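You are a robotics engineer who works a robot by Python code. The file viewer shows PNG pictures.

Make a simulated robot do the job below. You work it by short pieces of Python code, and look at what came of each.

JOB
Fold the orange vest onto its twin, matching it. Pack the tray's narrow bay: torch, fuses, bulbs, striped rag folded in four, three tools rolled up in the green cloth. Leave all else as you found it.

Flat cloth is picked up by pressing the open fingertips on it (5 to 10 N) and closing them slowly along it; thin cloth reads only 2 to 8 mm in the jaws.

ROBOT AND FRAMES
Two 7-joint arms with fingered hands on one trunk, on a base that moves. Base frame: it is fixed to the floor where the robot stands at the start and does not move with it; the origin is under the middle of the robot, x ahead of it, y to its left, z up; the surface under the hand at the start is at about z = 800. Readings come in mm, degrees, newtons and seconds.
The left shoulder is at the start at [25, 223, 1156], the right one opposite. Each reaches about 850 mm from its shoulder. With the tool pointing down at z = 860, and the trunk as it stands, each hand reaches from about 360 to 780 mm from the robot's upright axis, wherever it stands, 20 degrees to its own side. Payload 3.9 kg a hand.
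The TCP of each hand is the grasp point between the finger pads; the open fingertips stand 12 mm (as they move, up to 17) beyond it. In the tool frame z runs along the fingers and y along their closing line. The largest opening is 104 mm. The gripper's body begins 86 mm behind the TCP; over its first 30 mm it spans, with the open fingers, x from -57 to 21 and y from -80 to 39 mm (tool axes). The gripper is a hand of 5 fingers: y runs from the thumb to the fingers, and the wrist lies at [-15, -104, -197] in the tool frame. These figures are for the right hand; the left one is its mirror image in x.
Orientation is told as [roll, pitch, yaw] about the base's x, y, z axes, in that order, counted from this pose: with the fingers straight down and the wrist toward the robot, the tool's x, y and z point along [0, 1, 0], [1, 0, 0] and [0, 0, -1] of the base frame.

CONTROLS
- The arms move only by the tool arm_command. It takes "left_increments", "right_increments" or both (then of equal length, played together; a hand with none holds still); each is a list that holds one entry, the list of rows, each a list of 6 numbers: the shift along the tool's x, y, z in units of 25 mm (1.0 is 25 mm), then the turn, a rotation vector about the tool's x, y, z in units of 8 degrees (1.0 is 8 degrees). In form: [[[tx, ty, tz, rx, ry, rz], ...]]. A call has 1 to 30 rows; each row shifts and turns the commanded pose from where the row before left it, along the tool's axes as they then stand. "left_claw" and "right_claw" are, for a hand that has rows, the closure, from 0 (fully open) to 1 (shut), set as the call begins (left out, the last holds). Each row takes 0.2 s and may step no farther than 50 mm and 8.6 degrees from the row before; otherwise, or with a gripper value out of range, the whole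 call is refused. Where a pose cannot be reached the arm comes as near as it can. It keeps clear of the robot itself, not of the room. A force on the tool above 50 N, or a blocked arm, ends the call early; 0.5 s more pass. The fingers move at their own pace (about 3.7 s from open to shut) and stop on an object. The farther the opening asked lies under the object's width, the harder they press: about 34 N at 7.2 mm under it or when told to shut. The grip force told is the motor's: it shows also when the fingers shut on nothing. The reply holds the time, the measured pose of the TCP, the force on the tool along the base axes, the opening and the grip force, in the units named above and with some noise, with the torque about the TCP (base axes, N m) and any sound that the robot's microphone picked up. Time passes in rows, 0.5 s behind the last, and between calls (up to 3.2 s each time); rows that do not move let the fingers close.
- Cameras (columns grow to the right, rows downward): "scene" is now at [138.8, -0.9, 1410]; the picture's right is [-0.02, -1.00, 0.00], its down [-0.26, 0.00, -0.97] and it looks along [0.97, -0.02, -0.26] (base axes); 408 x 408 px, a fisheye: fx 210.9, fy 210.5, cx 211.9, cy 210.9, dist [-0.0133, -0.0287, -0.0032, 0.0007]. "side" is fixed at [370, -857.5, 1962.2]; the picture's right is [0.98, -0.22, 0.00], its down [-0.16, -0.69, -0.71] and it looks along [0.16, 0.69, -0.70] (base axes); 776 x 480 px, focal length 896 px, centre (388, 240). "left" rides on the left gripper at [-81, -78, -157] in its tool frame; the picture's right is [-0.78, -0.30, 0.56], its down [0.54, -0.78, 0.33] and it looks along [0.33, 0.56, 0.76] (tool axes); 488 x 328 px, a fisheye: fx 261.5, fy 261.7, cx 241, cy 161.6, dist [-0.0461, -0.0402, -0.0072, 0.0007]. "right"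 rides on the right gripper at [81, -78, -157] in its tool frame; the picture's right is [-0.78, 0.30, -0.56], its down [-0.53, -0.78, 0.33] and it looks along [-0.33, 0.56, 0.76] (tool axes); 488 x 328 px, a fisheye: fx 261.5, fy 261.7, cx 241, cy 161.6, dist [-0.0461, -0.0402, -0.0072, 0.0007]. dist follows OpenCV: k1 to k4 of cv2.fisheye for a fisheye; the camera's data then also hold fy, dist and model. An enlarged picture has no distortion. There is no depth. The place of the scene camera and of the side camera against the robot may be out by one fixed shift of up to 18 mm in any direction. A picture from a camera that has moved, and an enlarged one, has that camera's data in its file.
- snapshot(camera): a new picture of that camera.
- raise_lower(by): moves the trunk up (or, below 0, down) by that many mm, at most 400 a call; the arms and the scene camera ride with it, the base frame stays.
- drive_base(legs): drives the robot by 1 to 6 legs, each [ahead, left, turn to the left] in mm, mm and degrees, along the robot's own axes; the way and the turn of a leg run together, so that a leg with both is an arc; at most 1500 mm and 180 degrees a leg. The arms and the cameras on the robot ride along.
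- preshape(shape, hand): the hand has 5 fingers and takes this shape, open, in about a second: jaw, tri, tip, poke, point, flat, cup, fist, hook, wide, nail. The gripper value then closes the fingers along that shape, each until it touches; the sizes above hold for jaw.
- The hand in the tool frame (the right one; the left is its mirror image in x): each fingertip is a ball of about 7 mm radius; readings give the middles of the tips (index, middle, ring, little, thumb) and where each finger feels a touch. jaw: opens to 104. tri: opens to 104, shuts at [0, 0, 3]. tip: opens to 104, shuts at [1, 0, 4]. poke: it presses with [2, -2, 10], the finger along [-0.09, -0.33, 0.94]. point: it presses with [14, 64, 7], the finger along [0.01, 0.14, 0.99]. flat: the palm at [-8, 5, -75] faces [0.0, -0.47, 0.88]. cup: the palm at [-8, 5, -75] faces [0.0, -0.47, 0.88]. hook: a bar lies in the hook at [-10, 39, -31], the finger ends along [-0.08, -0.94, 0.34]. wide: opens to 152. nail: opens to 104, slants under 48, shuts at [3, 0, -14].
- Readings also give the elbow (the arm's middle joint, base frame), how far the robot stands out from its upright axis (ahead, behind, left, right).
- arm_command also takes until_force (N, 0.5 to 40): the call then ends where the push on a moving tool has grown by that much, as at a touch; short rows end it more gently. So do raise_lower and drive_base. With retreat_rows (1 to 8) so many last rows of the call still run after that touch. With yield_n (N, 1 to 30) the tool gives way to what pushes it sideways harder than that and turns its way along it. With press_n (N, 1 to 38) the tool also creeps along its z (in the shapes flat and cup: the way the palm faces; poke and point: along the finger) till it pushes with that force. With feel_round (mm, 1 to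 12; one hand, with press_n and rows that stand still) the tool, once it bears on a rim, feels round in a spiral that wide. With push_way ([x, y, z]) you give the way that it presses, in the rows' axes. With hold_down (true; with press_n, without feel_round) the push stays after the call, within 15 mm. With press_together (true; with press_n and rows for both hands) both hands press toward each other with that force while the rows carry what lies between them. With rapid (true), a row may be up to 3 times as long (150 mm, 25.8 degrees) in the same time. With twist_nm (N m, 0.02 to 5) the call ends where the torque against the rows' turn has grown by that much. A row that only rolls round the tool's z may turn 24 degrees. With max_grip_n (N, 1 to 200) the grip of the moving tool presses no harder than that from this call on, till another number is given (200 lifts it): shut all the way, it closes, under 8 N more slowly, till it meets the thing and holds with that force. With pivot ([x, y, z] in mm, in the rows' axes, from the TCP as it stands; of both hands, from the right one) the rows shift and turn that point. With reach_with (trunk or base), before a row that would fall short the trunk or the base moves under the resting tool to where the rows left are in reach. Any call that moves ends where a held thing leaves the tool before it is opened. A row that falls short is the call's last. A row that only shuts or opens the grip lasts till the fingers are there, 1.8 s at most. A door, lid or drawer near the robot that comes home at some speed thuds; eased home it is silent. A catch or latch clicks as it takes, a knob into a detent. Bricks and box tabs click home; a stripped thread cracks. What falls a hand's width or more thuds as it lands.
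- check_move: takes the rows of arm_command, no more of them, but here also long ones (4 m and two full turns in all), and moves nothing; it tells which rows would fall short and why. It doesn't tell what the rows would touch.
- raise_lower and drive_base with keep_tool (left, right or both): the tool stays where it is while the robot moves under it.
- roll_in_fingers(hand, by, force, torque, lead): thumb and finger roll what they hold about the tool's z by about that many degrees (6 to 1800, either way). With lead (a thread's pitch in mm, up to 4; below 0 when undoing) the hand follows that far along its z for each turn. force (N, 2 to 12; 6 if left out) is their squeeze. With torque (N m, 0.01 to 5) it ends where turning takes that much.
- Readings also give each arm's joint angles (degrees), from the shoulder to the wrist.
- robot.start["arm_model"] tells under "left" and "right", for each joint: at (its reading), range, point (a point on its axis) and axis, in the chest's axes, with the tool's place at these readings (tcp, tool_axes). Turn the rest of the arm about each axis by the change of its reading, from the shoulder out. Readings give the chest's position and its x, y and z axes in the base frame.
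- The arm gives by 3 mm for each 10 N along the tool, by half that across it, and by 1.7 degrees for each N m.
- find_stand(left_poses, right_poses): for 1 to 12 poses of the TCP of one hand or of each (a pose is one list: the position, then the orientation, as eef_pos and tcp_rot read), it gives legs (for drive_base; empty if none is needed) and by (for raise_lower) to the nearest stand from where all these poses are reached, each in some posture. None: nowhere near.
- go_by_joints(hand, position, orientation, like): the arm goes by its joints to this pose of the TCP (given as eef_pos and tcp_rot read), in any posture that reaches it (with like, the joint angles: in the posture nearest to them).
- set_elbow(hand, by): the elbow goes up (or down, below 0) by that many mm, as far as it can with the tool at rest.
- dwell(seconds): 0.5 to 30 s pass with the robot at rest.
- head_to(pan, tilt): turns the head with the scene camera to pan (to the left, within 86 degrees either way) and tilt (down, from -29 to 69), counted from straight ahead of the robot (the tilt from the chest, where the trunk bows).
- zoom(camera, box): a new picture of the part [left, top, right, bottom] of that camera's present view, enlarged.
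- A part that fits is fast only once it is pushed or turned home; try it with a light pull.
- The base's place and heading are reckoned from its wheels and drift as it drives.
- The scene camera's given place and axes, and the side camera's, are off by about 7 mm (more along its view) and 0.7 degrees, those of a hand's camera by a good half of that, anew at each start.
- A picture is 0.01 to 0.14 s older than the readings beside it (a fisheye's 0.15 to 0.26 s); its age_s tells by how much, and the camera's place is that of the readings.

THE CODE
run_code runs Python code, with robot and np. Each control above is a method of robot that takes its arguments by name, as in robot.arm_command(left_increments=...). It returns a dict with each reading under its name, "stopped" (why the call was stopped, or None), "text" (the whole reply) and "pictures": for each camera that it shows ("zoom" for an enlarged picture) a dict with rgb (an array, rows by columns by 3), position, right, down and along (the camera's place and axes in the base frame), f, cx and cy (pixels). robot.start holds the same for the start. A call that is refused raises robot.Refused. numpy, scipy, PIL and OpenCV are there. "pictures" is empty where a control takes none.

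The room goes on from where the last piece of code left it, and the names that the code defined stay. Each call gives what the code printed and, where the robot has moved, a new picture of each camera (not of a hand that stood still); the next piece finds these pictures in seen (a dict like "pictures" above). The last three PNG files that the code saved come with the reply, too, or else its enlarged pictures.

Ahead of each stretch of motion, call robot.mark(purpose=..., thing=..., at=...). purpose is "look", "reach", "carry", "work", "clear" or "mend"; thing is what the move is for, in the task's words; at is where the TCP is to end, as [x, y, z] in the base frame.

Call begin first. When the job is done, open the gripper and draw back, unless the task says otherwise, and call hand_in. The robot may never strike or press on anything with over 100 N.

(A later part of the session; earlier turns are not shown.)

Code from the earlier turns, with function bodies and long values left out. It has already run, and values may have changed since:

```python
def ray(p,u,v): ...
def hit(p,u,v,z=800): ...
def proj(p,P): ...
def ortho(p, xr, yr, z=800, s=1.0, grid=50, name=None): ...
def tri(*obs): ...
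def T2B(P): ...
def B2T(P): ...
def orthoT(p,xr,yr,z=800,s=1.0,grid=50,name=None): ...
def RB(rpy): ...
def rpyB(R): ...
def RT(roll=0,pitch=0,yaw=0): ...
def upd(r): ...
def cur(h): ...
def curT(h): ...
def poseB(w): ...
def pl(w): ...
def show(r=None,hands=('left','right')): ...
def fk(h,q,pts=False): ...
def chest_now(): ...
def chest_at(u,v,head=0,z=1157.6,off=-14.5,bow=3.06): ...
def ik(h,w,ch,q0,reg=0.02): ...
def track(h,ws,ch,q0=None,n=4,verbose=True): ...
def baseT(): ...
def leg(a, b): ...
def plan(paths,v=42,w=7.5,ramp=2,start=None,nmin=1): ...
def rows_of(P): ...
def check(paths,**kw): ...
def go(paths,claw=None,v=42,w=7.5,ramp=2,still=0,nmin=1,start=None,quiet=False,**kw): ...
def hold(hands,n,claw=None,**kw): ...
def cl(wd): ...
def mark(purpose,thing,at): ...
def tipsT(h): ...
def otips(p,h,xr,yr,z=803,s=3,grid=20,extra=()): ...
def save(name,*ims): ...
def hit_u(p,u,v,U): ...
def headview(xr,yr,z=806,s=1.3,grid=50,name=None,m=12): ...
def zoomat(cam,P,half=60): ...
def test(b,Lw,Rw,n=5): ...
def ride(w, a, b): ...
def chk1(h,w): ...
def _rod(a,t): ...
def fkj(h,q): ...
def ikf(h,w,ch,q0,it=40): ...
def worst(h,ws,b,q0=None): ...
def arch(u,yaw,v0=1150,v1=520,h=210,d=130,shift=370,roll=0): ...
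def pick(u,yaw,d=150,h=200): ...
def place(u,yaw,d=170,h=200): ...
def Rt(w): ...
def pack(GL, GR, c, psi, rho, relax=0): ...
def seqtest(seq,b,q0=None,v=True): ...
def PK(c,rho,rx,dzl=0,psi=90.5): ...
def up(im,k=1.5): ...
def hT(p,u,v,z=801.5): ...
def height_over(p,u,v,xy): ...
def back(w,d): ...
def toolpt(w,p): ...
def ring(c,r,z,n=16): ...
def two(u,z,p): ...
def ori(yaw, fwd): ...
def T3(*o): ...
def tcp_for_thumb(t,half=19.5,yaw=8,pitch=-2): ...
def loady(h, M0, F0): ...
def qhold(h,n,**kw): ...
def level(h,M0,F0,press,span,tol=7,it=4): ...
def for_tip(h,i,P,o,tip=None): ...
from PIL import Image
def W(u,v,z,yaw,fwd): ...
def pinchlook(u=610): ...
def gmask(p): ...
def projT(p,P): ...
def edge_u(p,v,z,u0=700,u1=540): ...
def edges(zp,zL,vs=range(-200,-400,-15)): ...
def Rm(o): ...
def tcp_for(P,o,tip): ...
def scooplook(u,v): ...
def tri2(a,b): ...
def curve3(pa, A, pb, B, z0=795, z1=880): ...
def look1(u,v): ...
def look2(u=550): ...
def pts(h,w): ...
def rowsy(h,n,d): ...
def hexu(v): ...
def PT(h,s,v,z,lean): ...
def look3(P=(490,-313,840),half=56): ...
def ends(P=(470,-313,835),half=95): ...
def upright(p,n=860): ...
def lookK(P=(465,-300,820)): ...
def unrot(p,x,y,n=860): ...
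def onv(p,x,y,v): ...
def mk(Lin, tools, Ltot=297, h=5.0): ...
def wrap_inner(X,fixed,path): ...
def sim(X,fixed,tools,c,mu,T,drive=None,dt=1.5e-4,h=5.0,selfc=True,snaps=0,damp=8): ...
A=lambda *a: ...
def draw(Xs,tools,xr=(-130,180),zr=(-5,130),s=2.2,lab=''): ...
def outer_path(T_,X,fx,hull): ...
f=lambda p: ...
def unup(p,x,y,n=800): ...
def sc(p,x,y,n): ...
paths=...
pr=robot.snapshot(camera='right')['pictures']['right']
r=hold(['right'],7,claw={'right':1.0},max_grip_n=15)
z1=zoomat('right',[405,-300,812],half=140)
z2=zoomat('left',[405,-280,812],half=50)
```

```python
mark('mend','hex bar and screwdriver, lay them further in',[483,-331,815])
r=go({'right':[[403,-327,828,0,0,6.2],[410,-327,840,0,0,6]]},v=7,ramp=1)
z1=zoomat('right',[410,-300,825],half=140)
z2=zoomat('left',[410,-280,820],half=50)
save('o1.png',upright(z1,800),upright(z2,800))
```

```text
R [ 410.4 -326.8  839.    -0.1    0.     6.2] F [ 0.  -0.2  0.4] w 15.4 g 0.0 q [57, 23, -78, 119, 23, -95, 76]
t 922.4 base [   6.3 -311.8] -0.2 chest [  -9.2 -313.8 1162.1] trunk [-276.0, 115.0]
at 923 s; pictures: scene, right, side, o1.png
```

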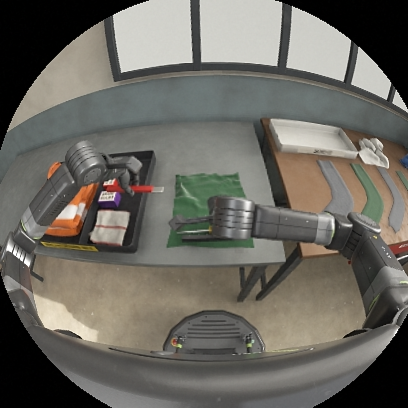

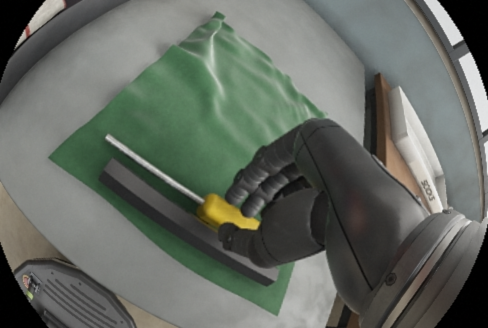

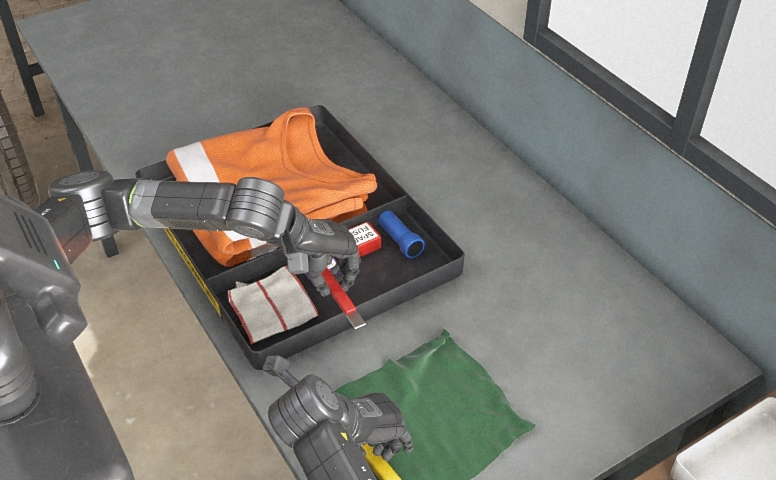

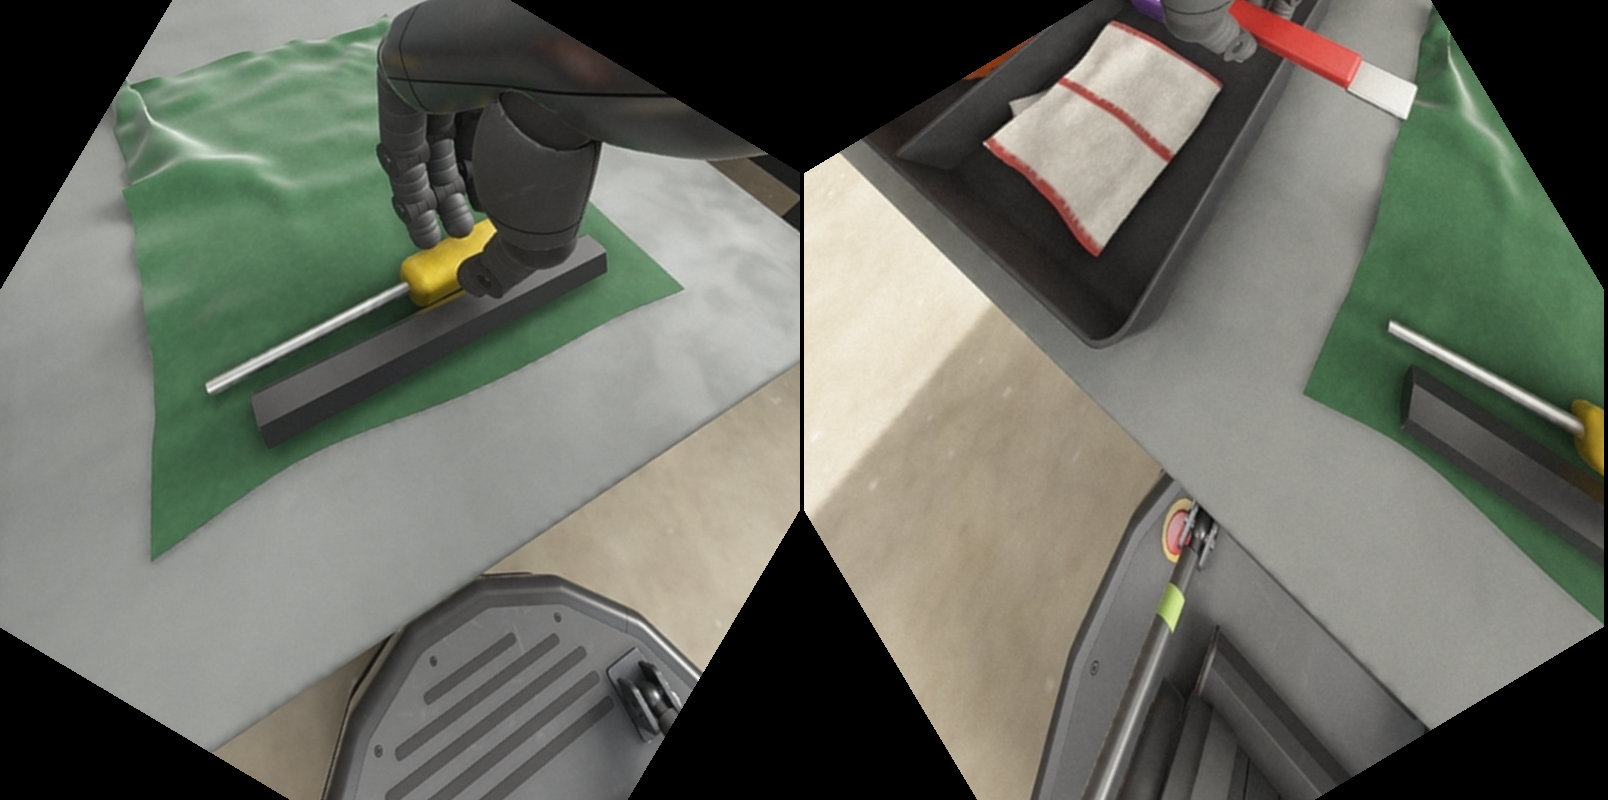

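```python
pr=robot.snapshot(camera='right')['pictures']['right']
z1=zoomat('right',[400,-310,812],half=140)
Image.fromarray(otips(z1,'right',(340,470),(-430,-190),z=812,s=5,grid=10)).save('o1.png')
z2=zoomat('left',[400,-250,812],half=30)
z3=zoomat('side',[400,-300,812],half=50)
save('o2.png',upright(z2,720),np.array(Image.fromarray(z3['rgb']).resize((1164,720),Image.LANCZOS)))
```

```text
at 923 s; pictures: o1.png, o2.png
```

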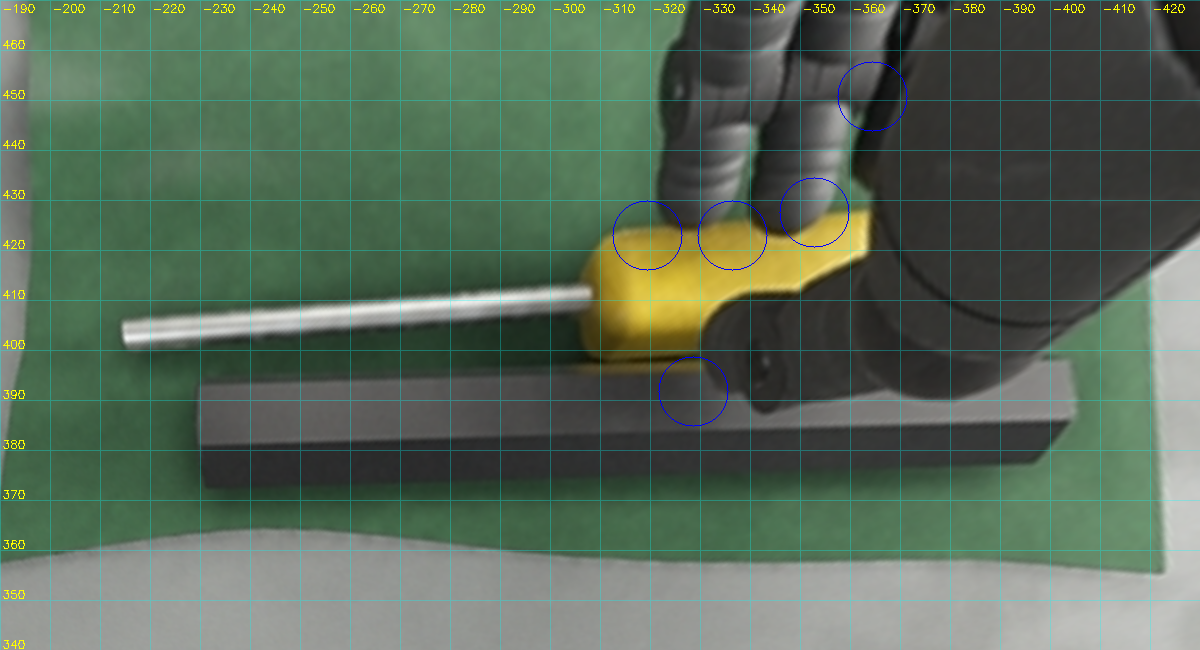

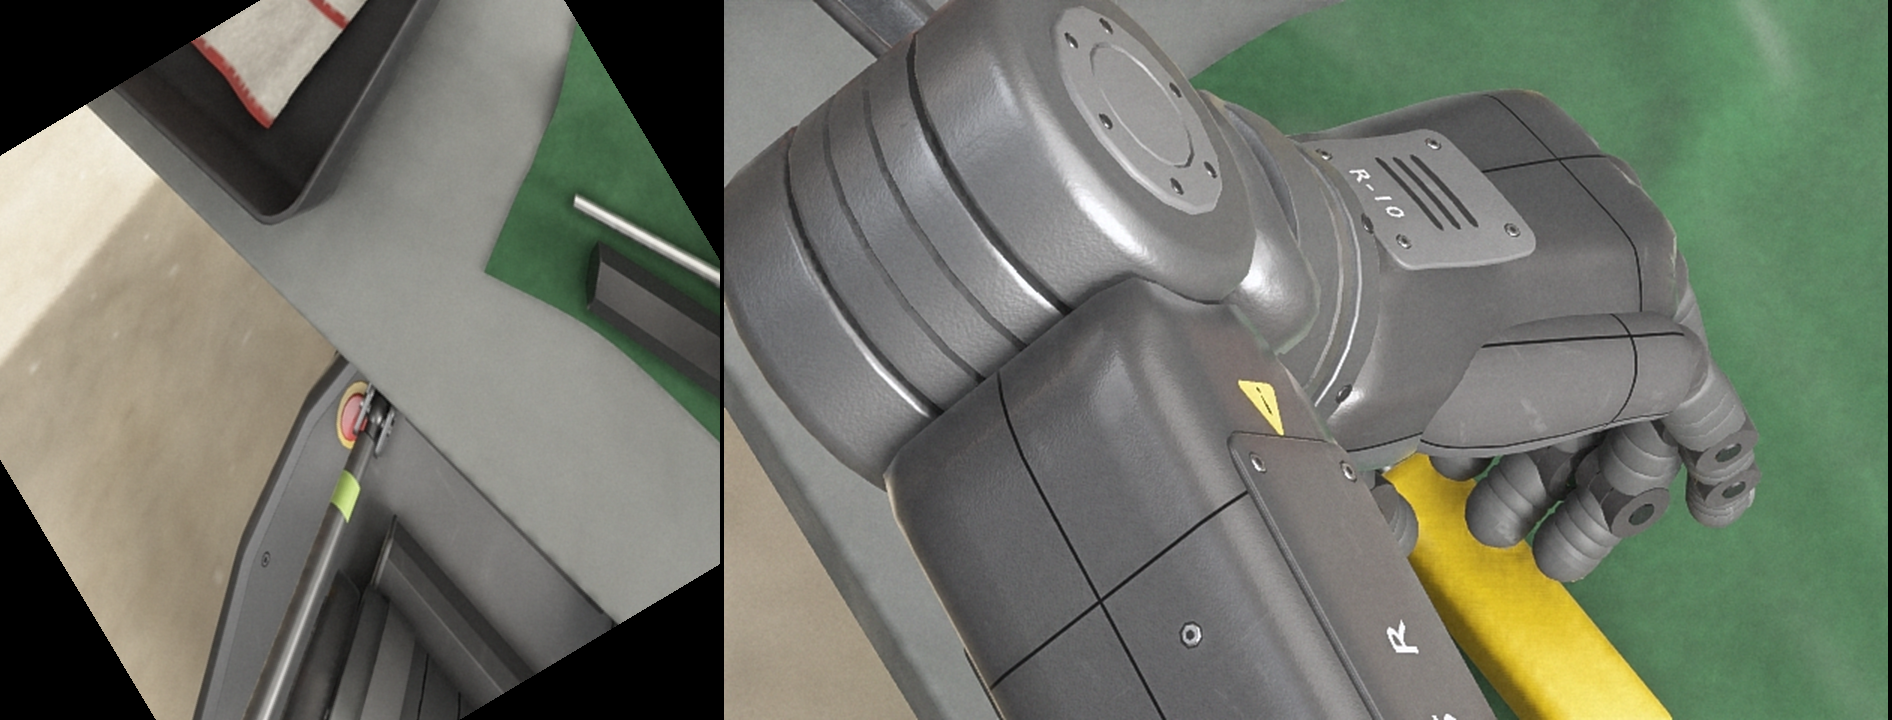

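```python
r=go({'right':[[402,-327,838,0,0,8]]},v=3,ramp=0,claw={'right':cl(60)},still=4)
r=go({'right':[[401.5,-327,812,0,0,8]]},v=4,ramp=0,until_force=1.2)
print(tipsT('right'))
```

```text
R [ 401.7 -326.6  838.1    0.2    0.     7.8] F [0.1 0.1 0.4] w 60.5 g 0.1 q [57, 24, -78, 120, 22, -94, 76]
t 924.4 base [   6.3 -311.8] -0.2 chest [  -9.2 -313.8 1162.1] trunk [-276.0, 115.0]
STOPPED: stopped in row 7 (right hand): the force on the tool changed by as much as was asked; the commanded pose now lies on the row's line, as far along as the tool got
R [ 401.5 -327.3  813.4    0.2   -0.1    7.8] F [-0.3  0.   0.8] w 61.6 g 0.0 q [54, 24, -80, 118, 19, -91, 76]
t 926.6 base [   6.3 -311.8] -0.2 chest [  -9.3 -313.8 1162.1] trunk [-277.0, 114.0]
[[ 437.7 -316.8  809.1]
 [ 438.7 -332.8  809.3]
 [ 441.8 -349.7  812.1]
 [ 446.3 -364.9  825.7]
 [ 363.2 -332.4  809.3]]
at 927 s; pictures: scene, right, side
```

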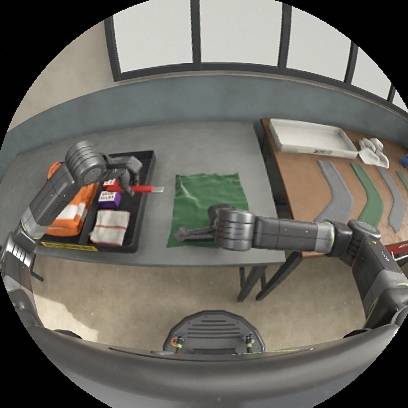

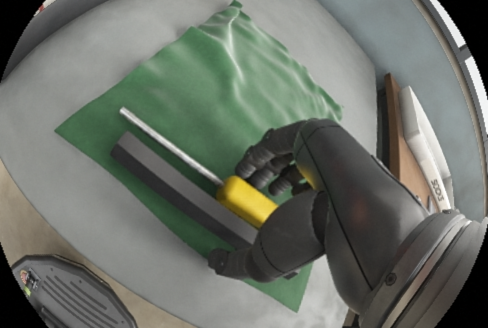

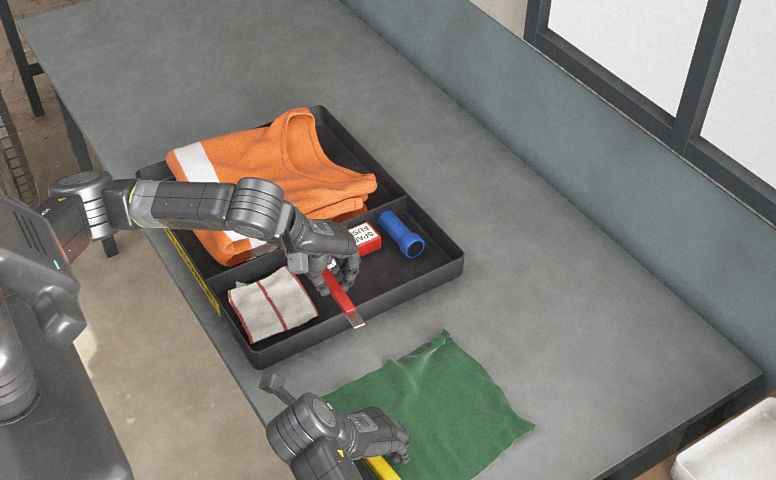

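```python
r=hold(['right'],6,claw={'right':1.0},max_grip_n=15)
print([l for l in r['text'].split('\n') if 'right_touch' in l])
c=curT('right')
r=go({'right':[[c[0],c[1],824,0,0,7.8]]},v=4,ramp=1,still=2)
print([l for l in r['text'].split('\n') if 'right_touch' in l])
z1=zoomat('right',[405,-300,820],half=140)
z2=zoomat('left',[400,-250,812],half=30)
save('o1.png',upright(z1,800),upright(z2,800))
```

```text
R [ 401.8 -327.4  813.2    0.2    0.     7.8] F [ 0.4 -0.3  0.2] w 33.6 g 14.5 q [54, 24, -80, 118, 19, -91, 76]
t 929.4 base [   6.3 -311.8] -0.2 chest [  -9.3 -313.9 1162.1] trunk [-277.0, 114.0]
['right_touch: [[5.3, 18.9, 4.5], [-10.8, 16.6, 4.3], [-27.1, 14.9, -0.2], [-41.9, 12.7, -9.6], [1.1, -24.9, 2.8]]']
STOPPED: stopped in row 3 (right hand): the held thing left the tool; the commanded pose is now the measured one
R [ 402.2 -327.2  819.9    0.2    0.     7.8] F [-0.1  0.  -1.5] w 33.1 g 14.8 q [55, 24, -79, 119, 20, -92, 76]
t 930.5 base [   6.3 -311.8] -0.2 chest [  -9.1 -313.8 1162.1] trunk [-277.0, 114.0]
['right_touch: [[5.6, 18.4, 5.3], [-10.8, 17.2, 4.6], [-27.2, 14.5, 1.5], -, [1.4, -23.2, 2.3]]']
at 932 s; pictures: scene, right, side, o1.png
```

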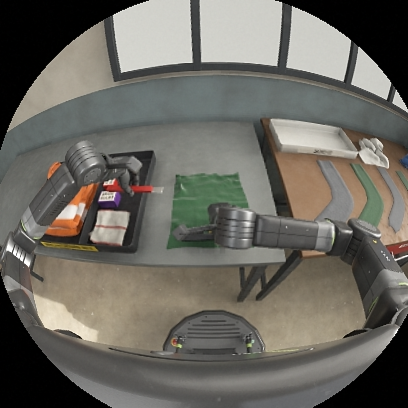

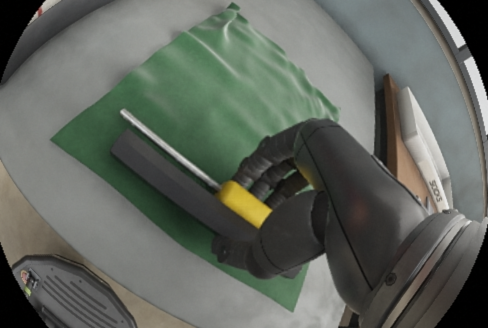

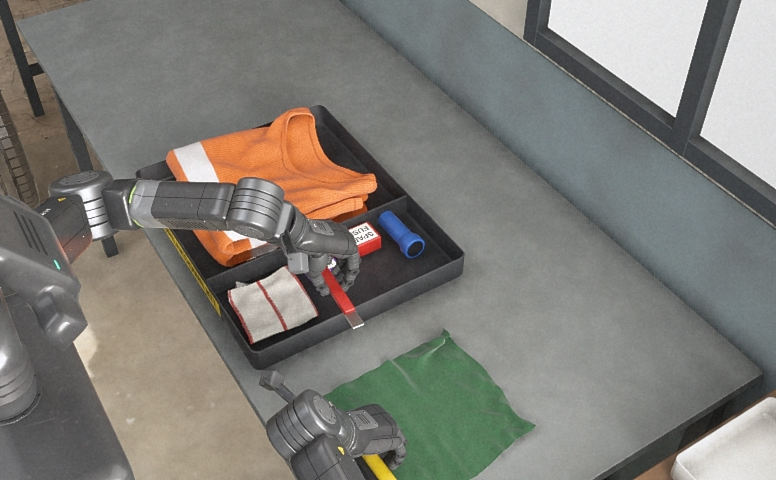

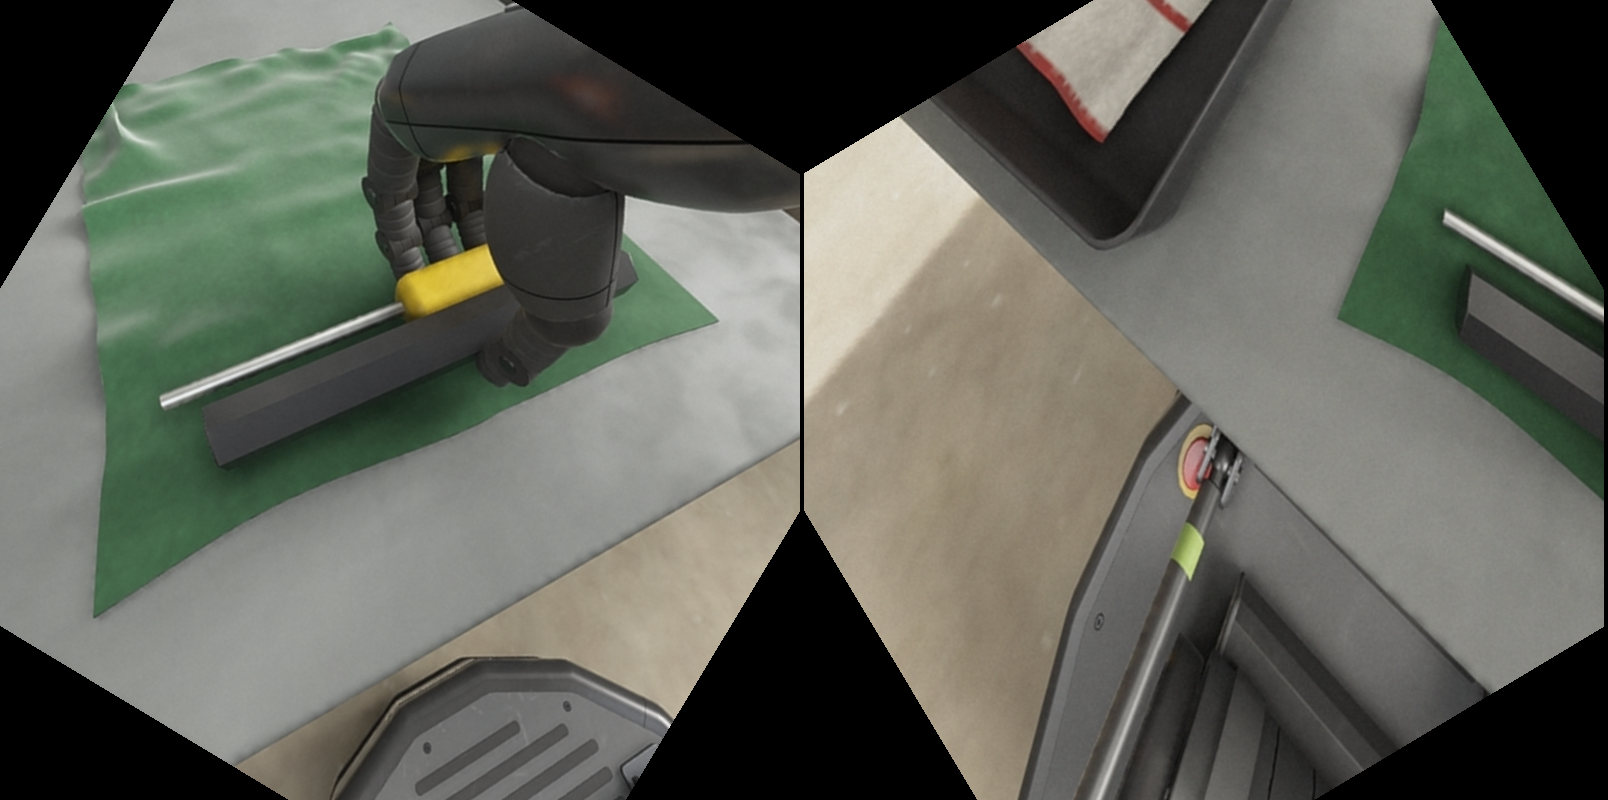

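```python
r=go({'right':[[405,-327,834,0,0,7.8],[440,-329,839,0,0,7],[474,-330,832,0,0,6.5]]},v=12,ramp=1,still=2)
print([l for l in r['text'].split('\n') if 'right_touch' in l])
zp=zoomat('scene',[480,-313,810],half=60)
pr=robot.snapshot(camera='right')['pictures']['right']
pl_=robot.snapshot(camera='left')['pictures']['left']
save('o1.png',orthoT(zp,(320,700),(-470,-150),z=803,s=2.4,grid=50),orthoT(pr,(320,700),(-470,-150),z=803,s=2.4,grid=50))
Image.fromarray(otips(pr,'right',(340,520),(-430,-170),z=829,s=4,grid=20)).save('o2.png')
```

```text
R [ 473.9 -329.6  831.4   -0.2   -0.2    6.4] F [ 0.   0.  -1.6] w 32.9 g 15.5 q [59, 22, -75, 107, 25, -86, 70]
t 935.9 base [   6.3 -311.8] -0.2 chest [  -8.8 -313.7 1162.1] trunk [-277.0, 114.0]
['right_touch: [[5.6, 19.1, 5.4], [-11.2, 16.9, 3.5], [-26.5, 15.4, 1.1], [-41.4, 12.2, -9.7], [1.2, -23.0, 2.3]]']
at 937 s; pictures: scene, right, side, o1.png, o2.png
```

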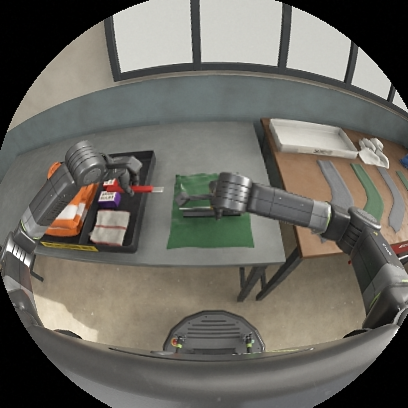

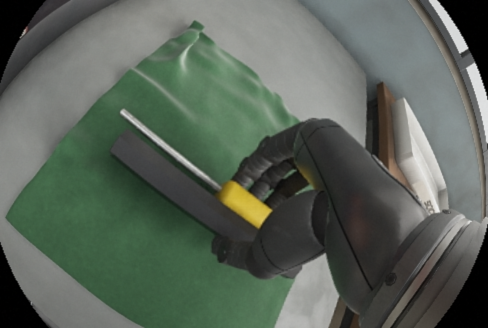

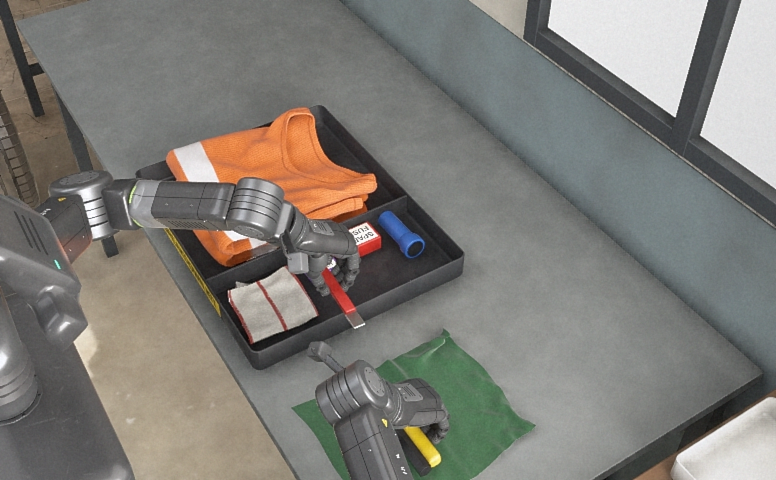

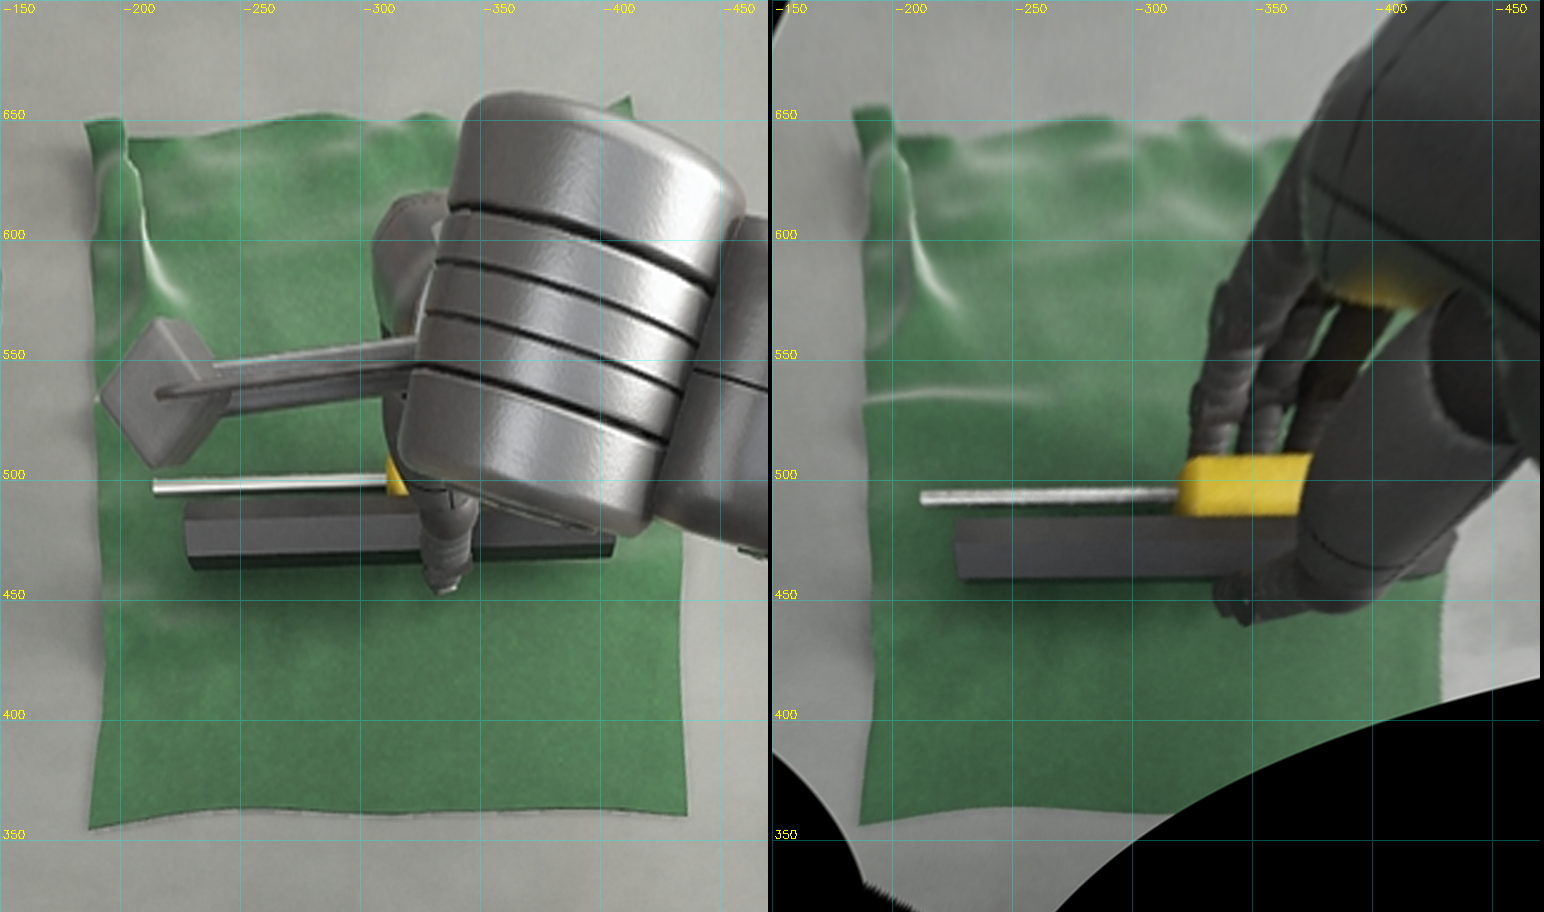

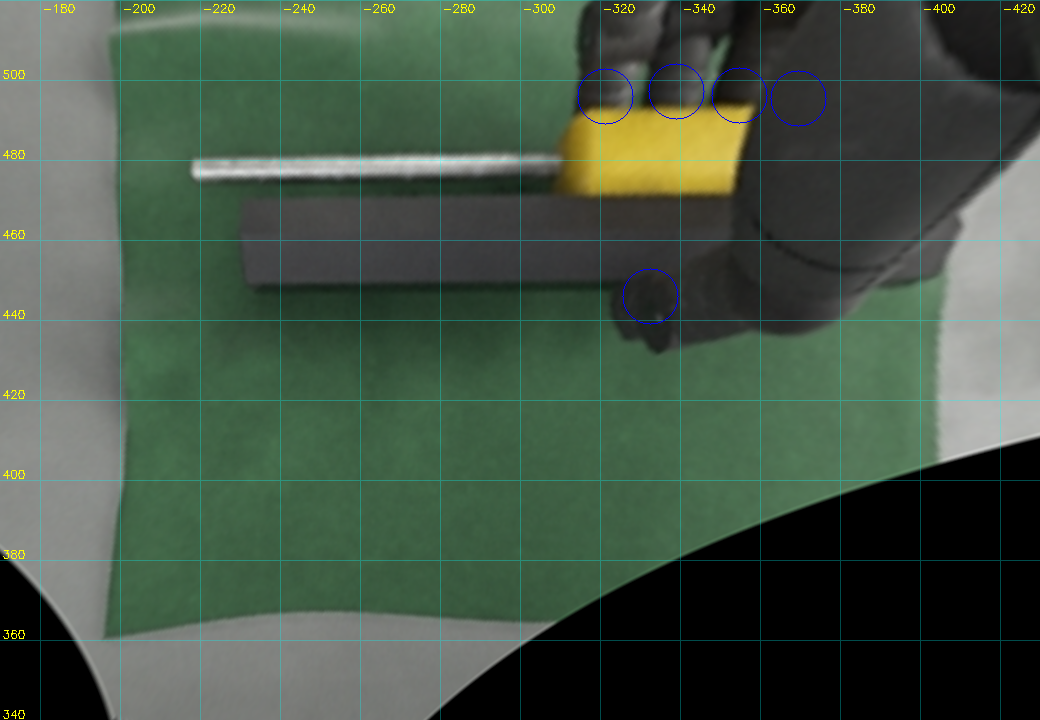

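```python
r=go({'right':[[475,-329.5,812,0,0,6.5]]},v=4,ramp=0,until_force=2.2)
r=hold(['right'],4,claw={'right':cl(48)})
z1=zoomat('right',[470,-300,812],half=140)
z2=zoomat('left',[470,-250,812],half=40)
save('o1.png',upright(z1,800),upright(z2,800))
```

```text
STOPPED: stopped in row 5 (right hand): the force on the tool changed by as much as was asked; the commanded pose now lies on the row's line, as far along as the tool got
R [ 475.  -329.9  815.5    0.3    0.3    6.4] F [ 0.4 -0.3  1.1] w 33.1 g 15.1 q [58, 22, -76, 105, 24, -84, 70]
t 940.9 base [   6.3 -311.8] -0.2 chest [  -9.1 -313.8 1162.1] trunk [-277.0, 114.0]
R [ 474.7 -329.8  815.2    0.3    0.3    6.4] F [-0.4  0.1  0.1] w 48.1 g 0.2 q [58, 22, -76, 105, 24, -84, 70]
t 942.9 base [   6.3 -311.8] -0.2 chest [  -9.1 -313.7 1162.1] trunk [-277.0, 114.0]
at 943 s; pictures: scene, right, side, o1.png
```

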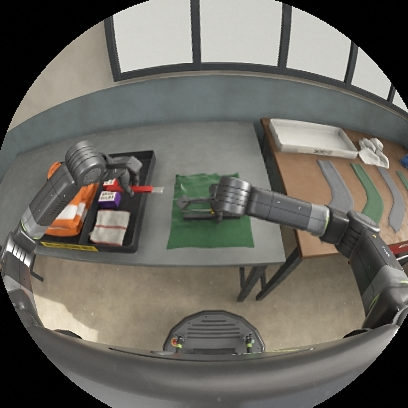

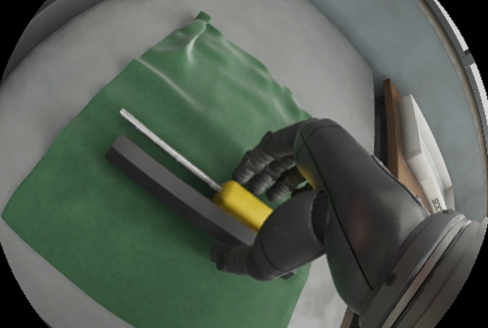

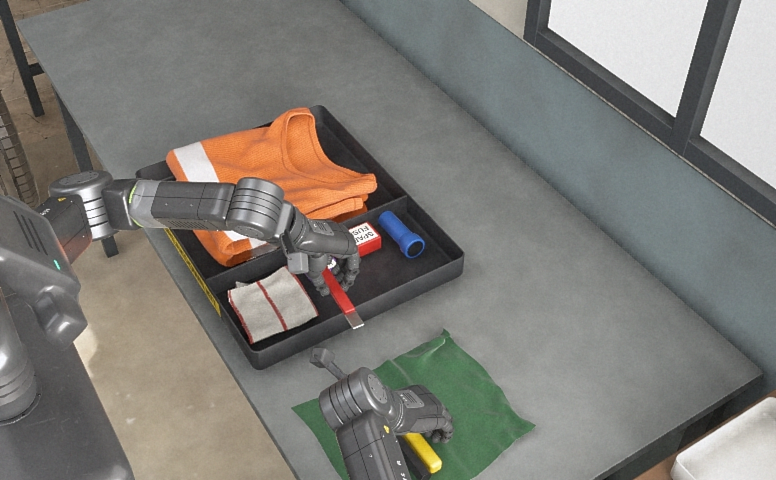

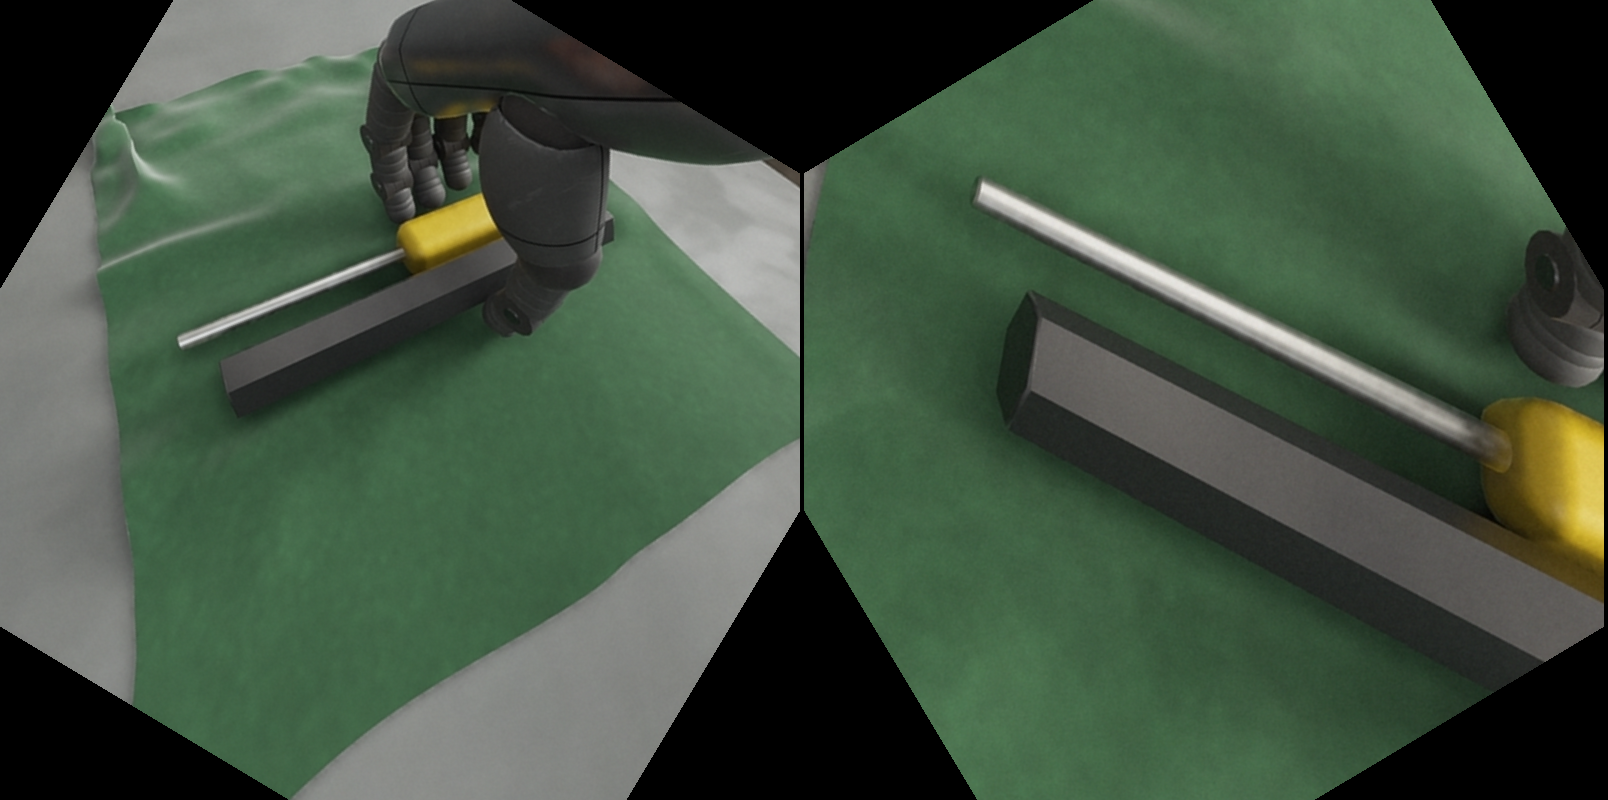

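```python
r=go({'right':[[475,-330,838,0,0,7],[470,-350,868,0,0,10]]},v=18,ramp=1)
mark('mend','knife, lay it on the hex bar',[460,-312,834])
paths={'right':[[455,-440,890,0,0,22],[442,-520,890,0,0,32],[440,-540,890,0,0,35]],
       'left':[[486,-130,910,0,0,-4],[468,-260,885,0,0,-3.5],[460,-312,856,0,0,-3.3]]}
r=go(paths,v=32,still=1)
pl_=robot.snapshot(camera='left')['pictures']['left']
z1=zoomat('left',[460,-330,835],half=140)
z2=zoomat('right',[460,-330,835],half=70)
save('o1.png',upright(z1,800),upright(z2,800))
z3=zoomat('side',[460,-320,835],half=50)
Image.fromarray(z3['rgb']).resize((1164,720),Image.LANCZOS).save('o2.png')
Image.fromarray(np.vstack([otips(pl_,'left',(420,510),(-430,-190),z=z,s=4,grid=10) for z in (820,857)])).save('o3.png')
```

```text
R [ 469.8 -349.8  868.4   -0.2   -0.1   10. ] F [-0.1 -0.1  0.1] w 47.6 g 0.2 q [61, 27, -72, 112, 31, -88, 65]
t 944.4 base [   6.3 -311.8] -0.2 chest [  -9.1 -313.8 1162.1] trunk [-277.0, 114.0]
R [ 440.6 -539.9  889.3    0.    -0.1   35. ] F [ 0.2 -0.1  0.4] w 47.6 g 0.1 q [59, 66, -64, 120, 64, -56, 19]
L [ 459.8 -311.3  855.8    0.2    0.1   -3.2] F [ 0.5 -0.3 -0.5] w 10.8 g 15.2 q [53, 18, -66, 110, 20, -97, 67]
t 948.0 base [   6.3 -311.8] -0.2 chest [  -9.4 -316.4 1162.2] trunk [-277.0, 114.0]
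at 948 s; pictures: scene, right, left, side, o1.png, o2.png, o3.png
```

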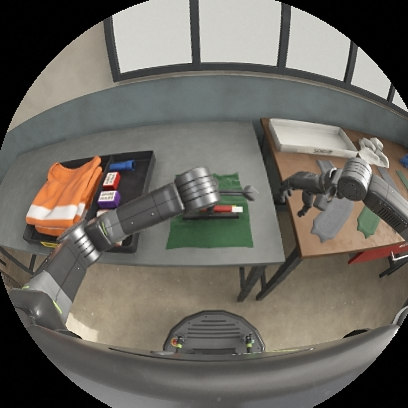

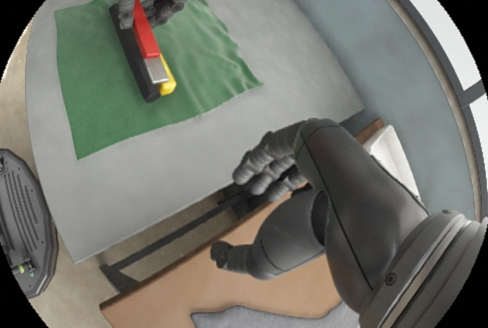

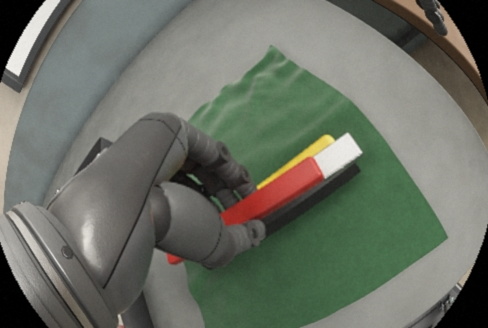

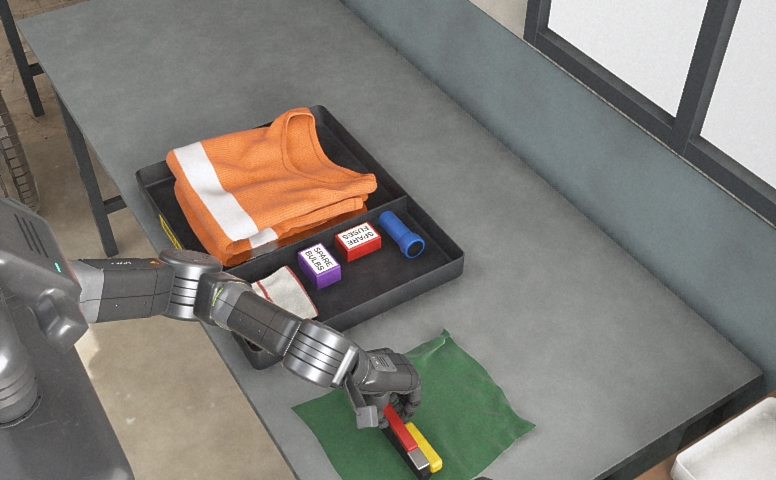

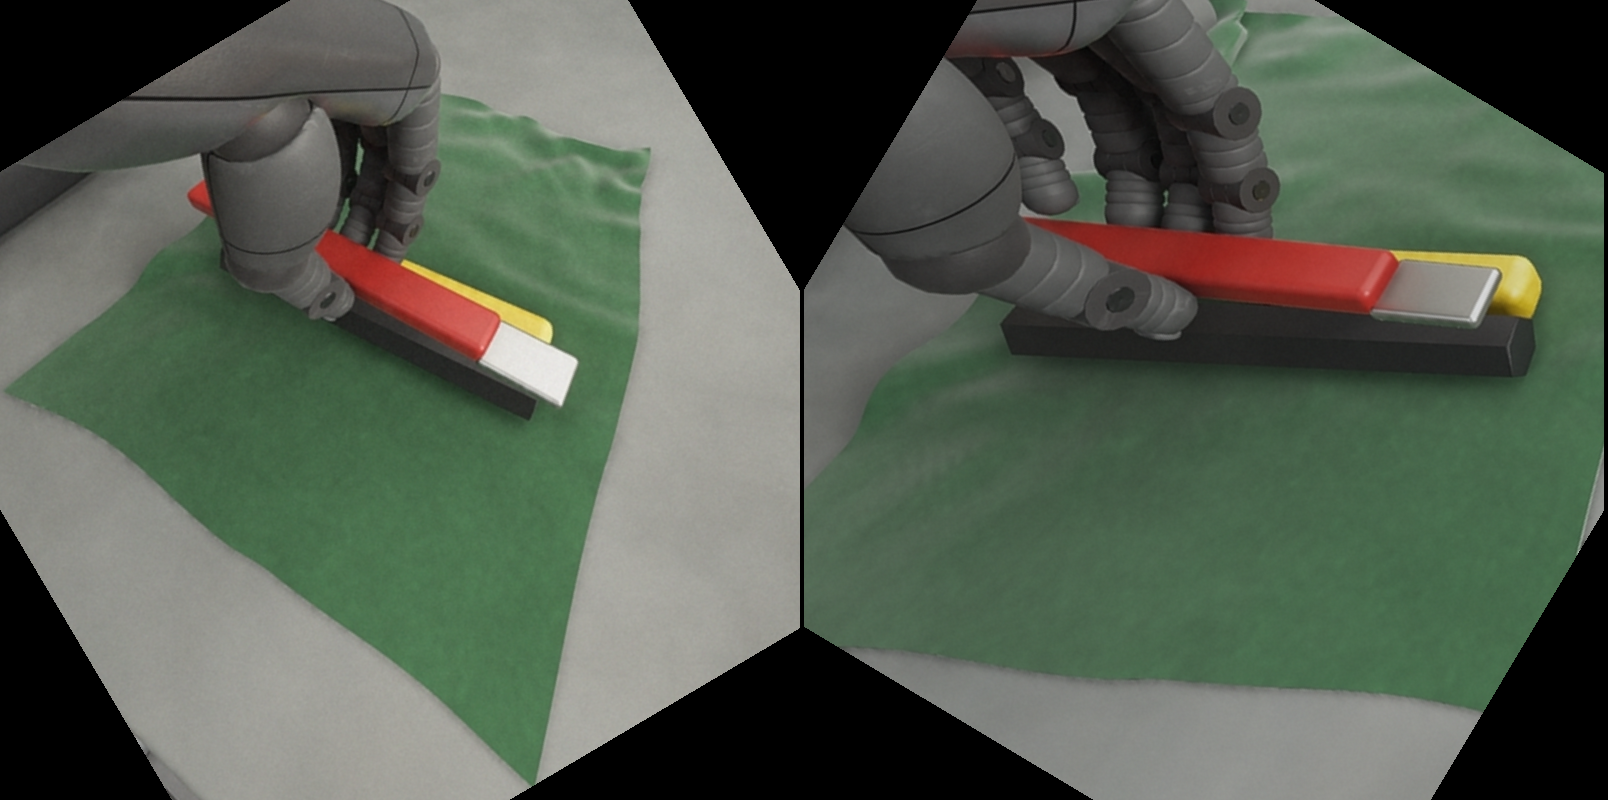

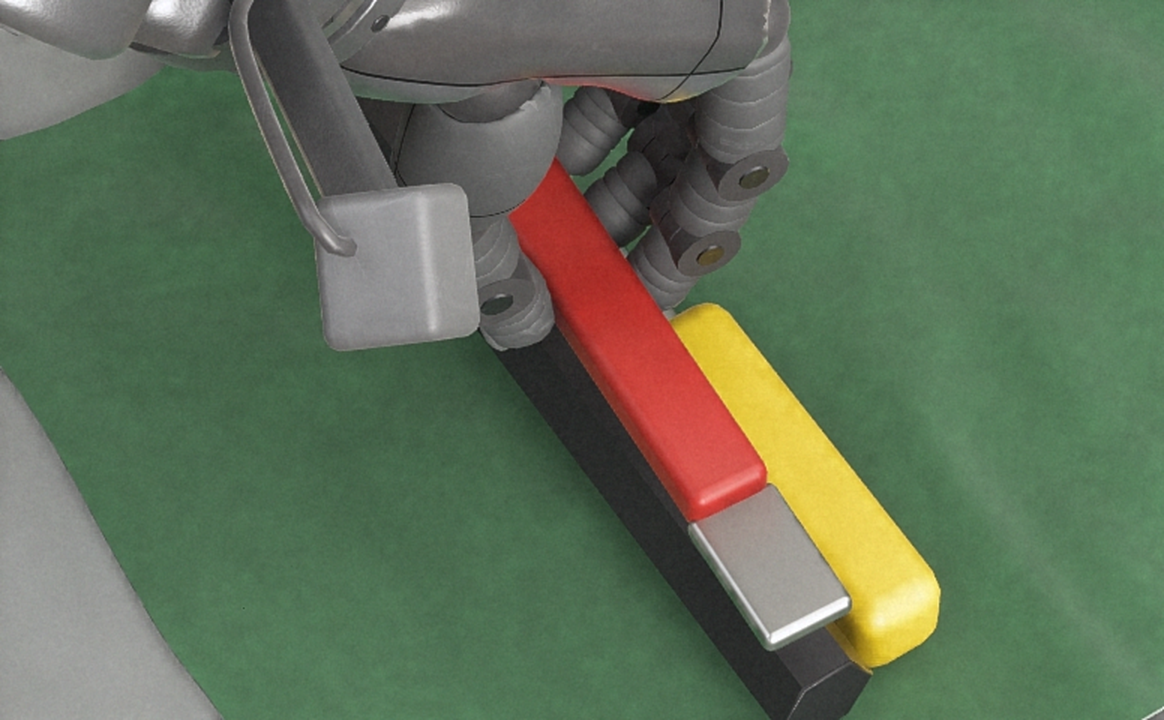

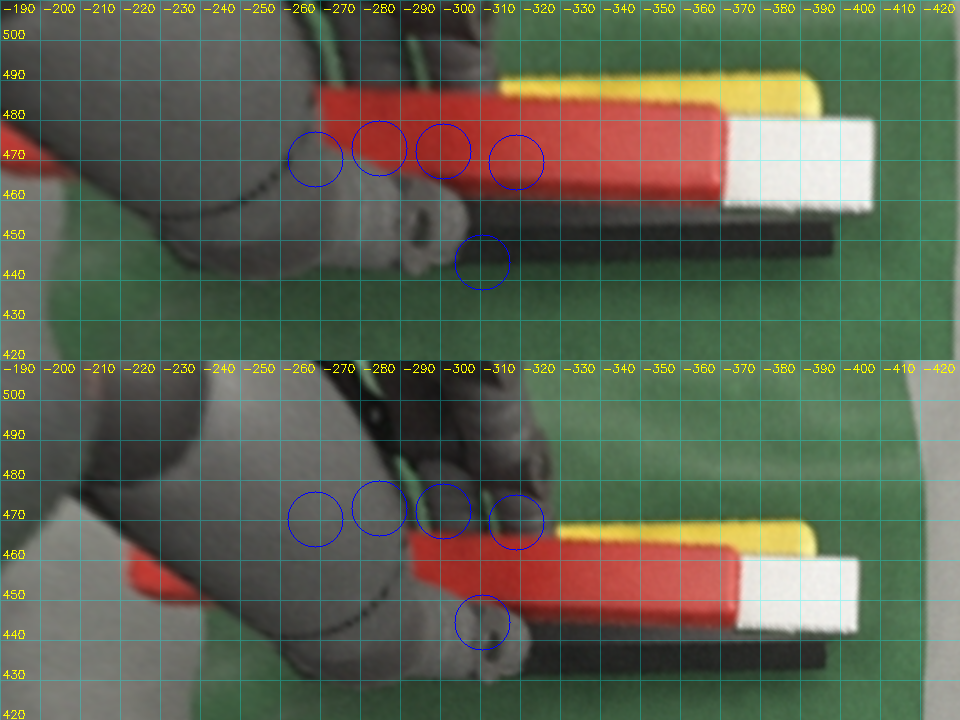

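```python
r=go({'left':[[462,-304,842,0,0,0.3]]},v=8,ramp=1)
r=go({'left':[[462,-304,826,0,0,0.3]]},v=3,ramp=0,until_force=1.5)
z1=zoomat('left',[460,-330,830],half=140)
z2=zoomat('right',[460,-330,830],half=55)
save('o1.png',upright(z1,800),upright(z2,800))
z3=zoomat('side',[460,-320,830],half=50)
Image.fromarray(z3['rgb']).resize((1164,720),Image.LANCZOS).save('o2.png')
```

```text
L [ 462.3 -304.4  841.9   -0.2   -0.3    0.2] F [ 0.6 -0.7 -0.8] w 10.8 g 14.9 q [52, 18, -67, 109, 18, -96, 69]
t 948.9 base [   6.3 -311.8] -0.2 chest [  -9.4 -316.5 1162.2] trunk [-277.0, 114.0]
STOPPED: stopped in row 6 (left hand): the force on the tool changed by as much as was asked; the commanded pose now lies on the row's line, as far along as the tool got
L [ 461.9 -303.4  833.2   -0.1    0.3    0.2] F [ 0.6 -0.1  0.8] w 10.8 g 14.8 q [51, 18, -67, 108, 18, -96, 69]
t 950.5 base [   6.3 -311.8] -0.2 chest [  -9.5 -316.4 1162.2] trunk [-277.0, 114.0]
at 950 s; pictures: scene, left, side, o1.png, o2.png
```

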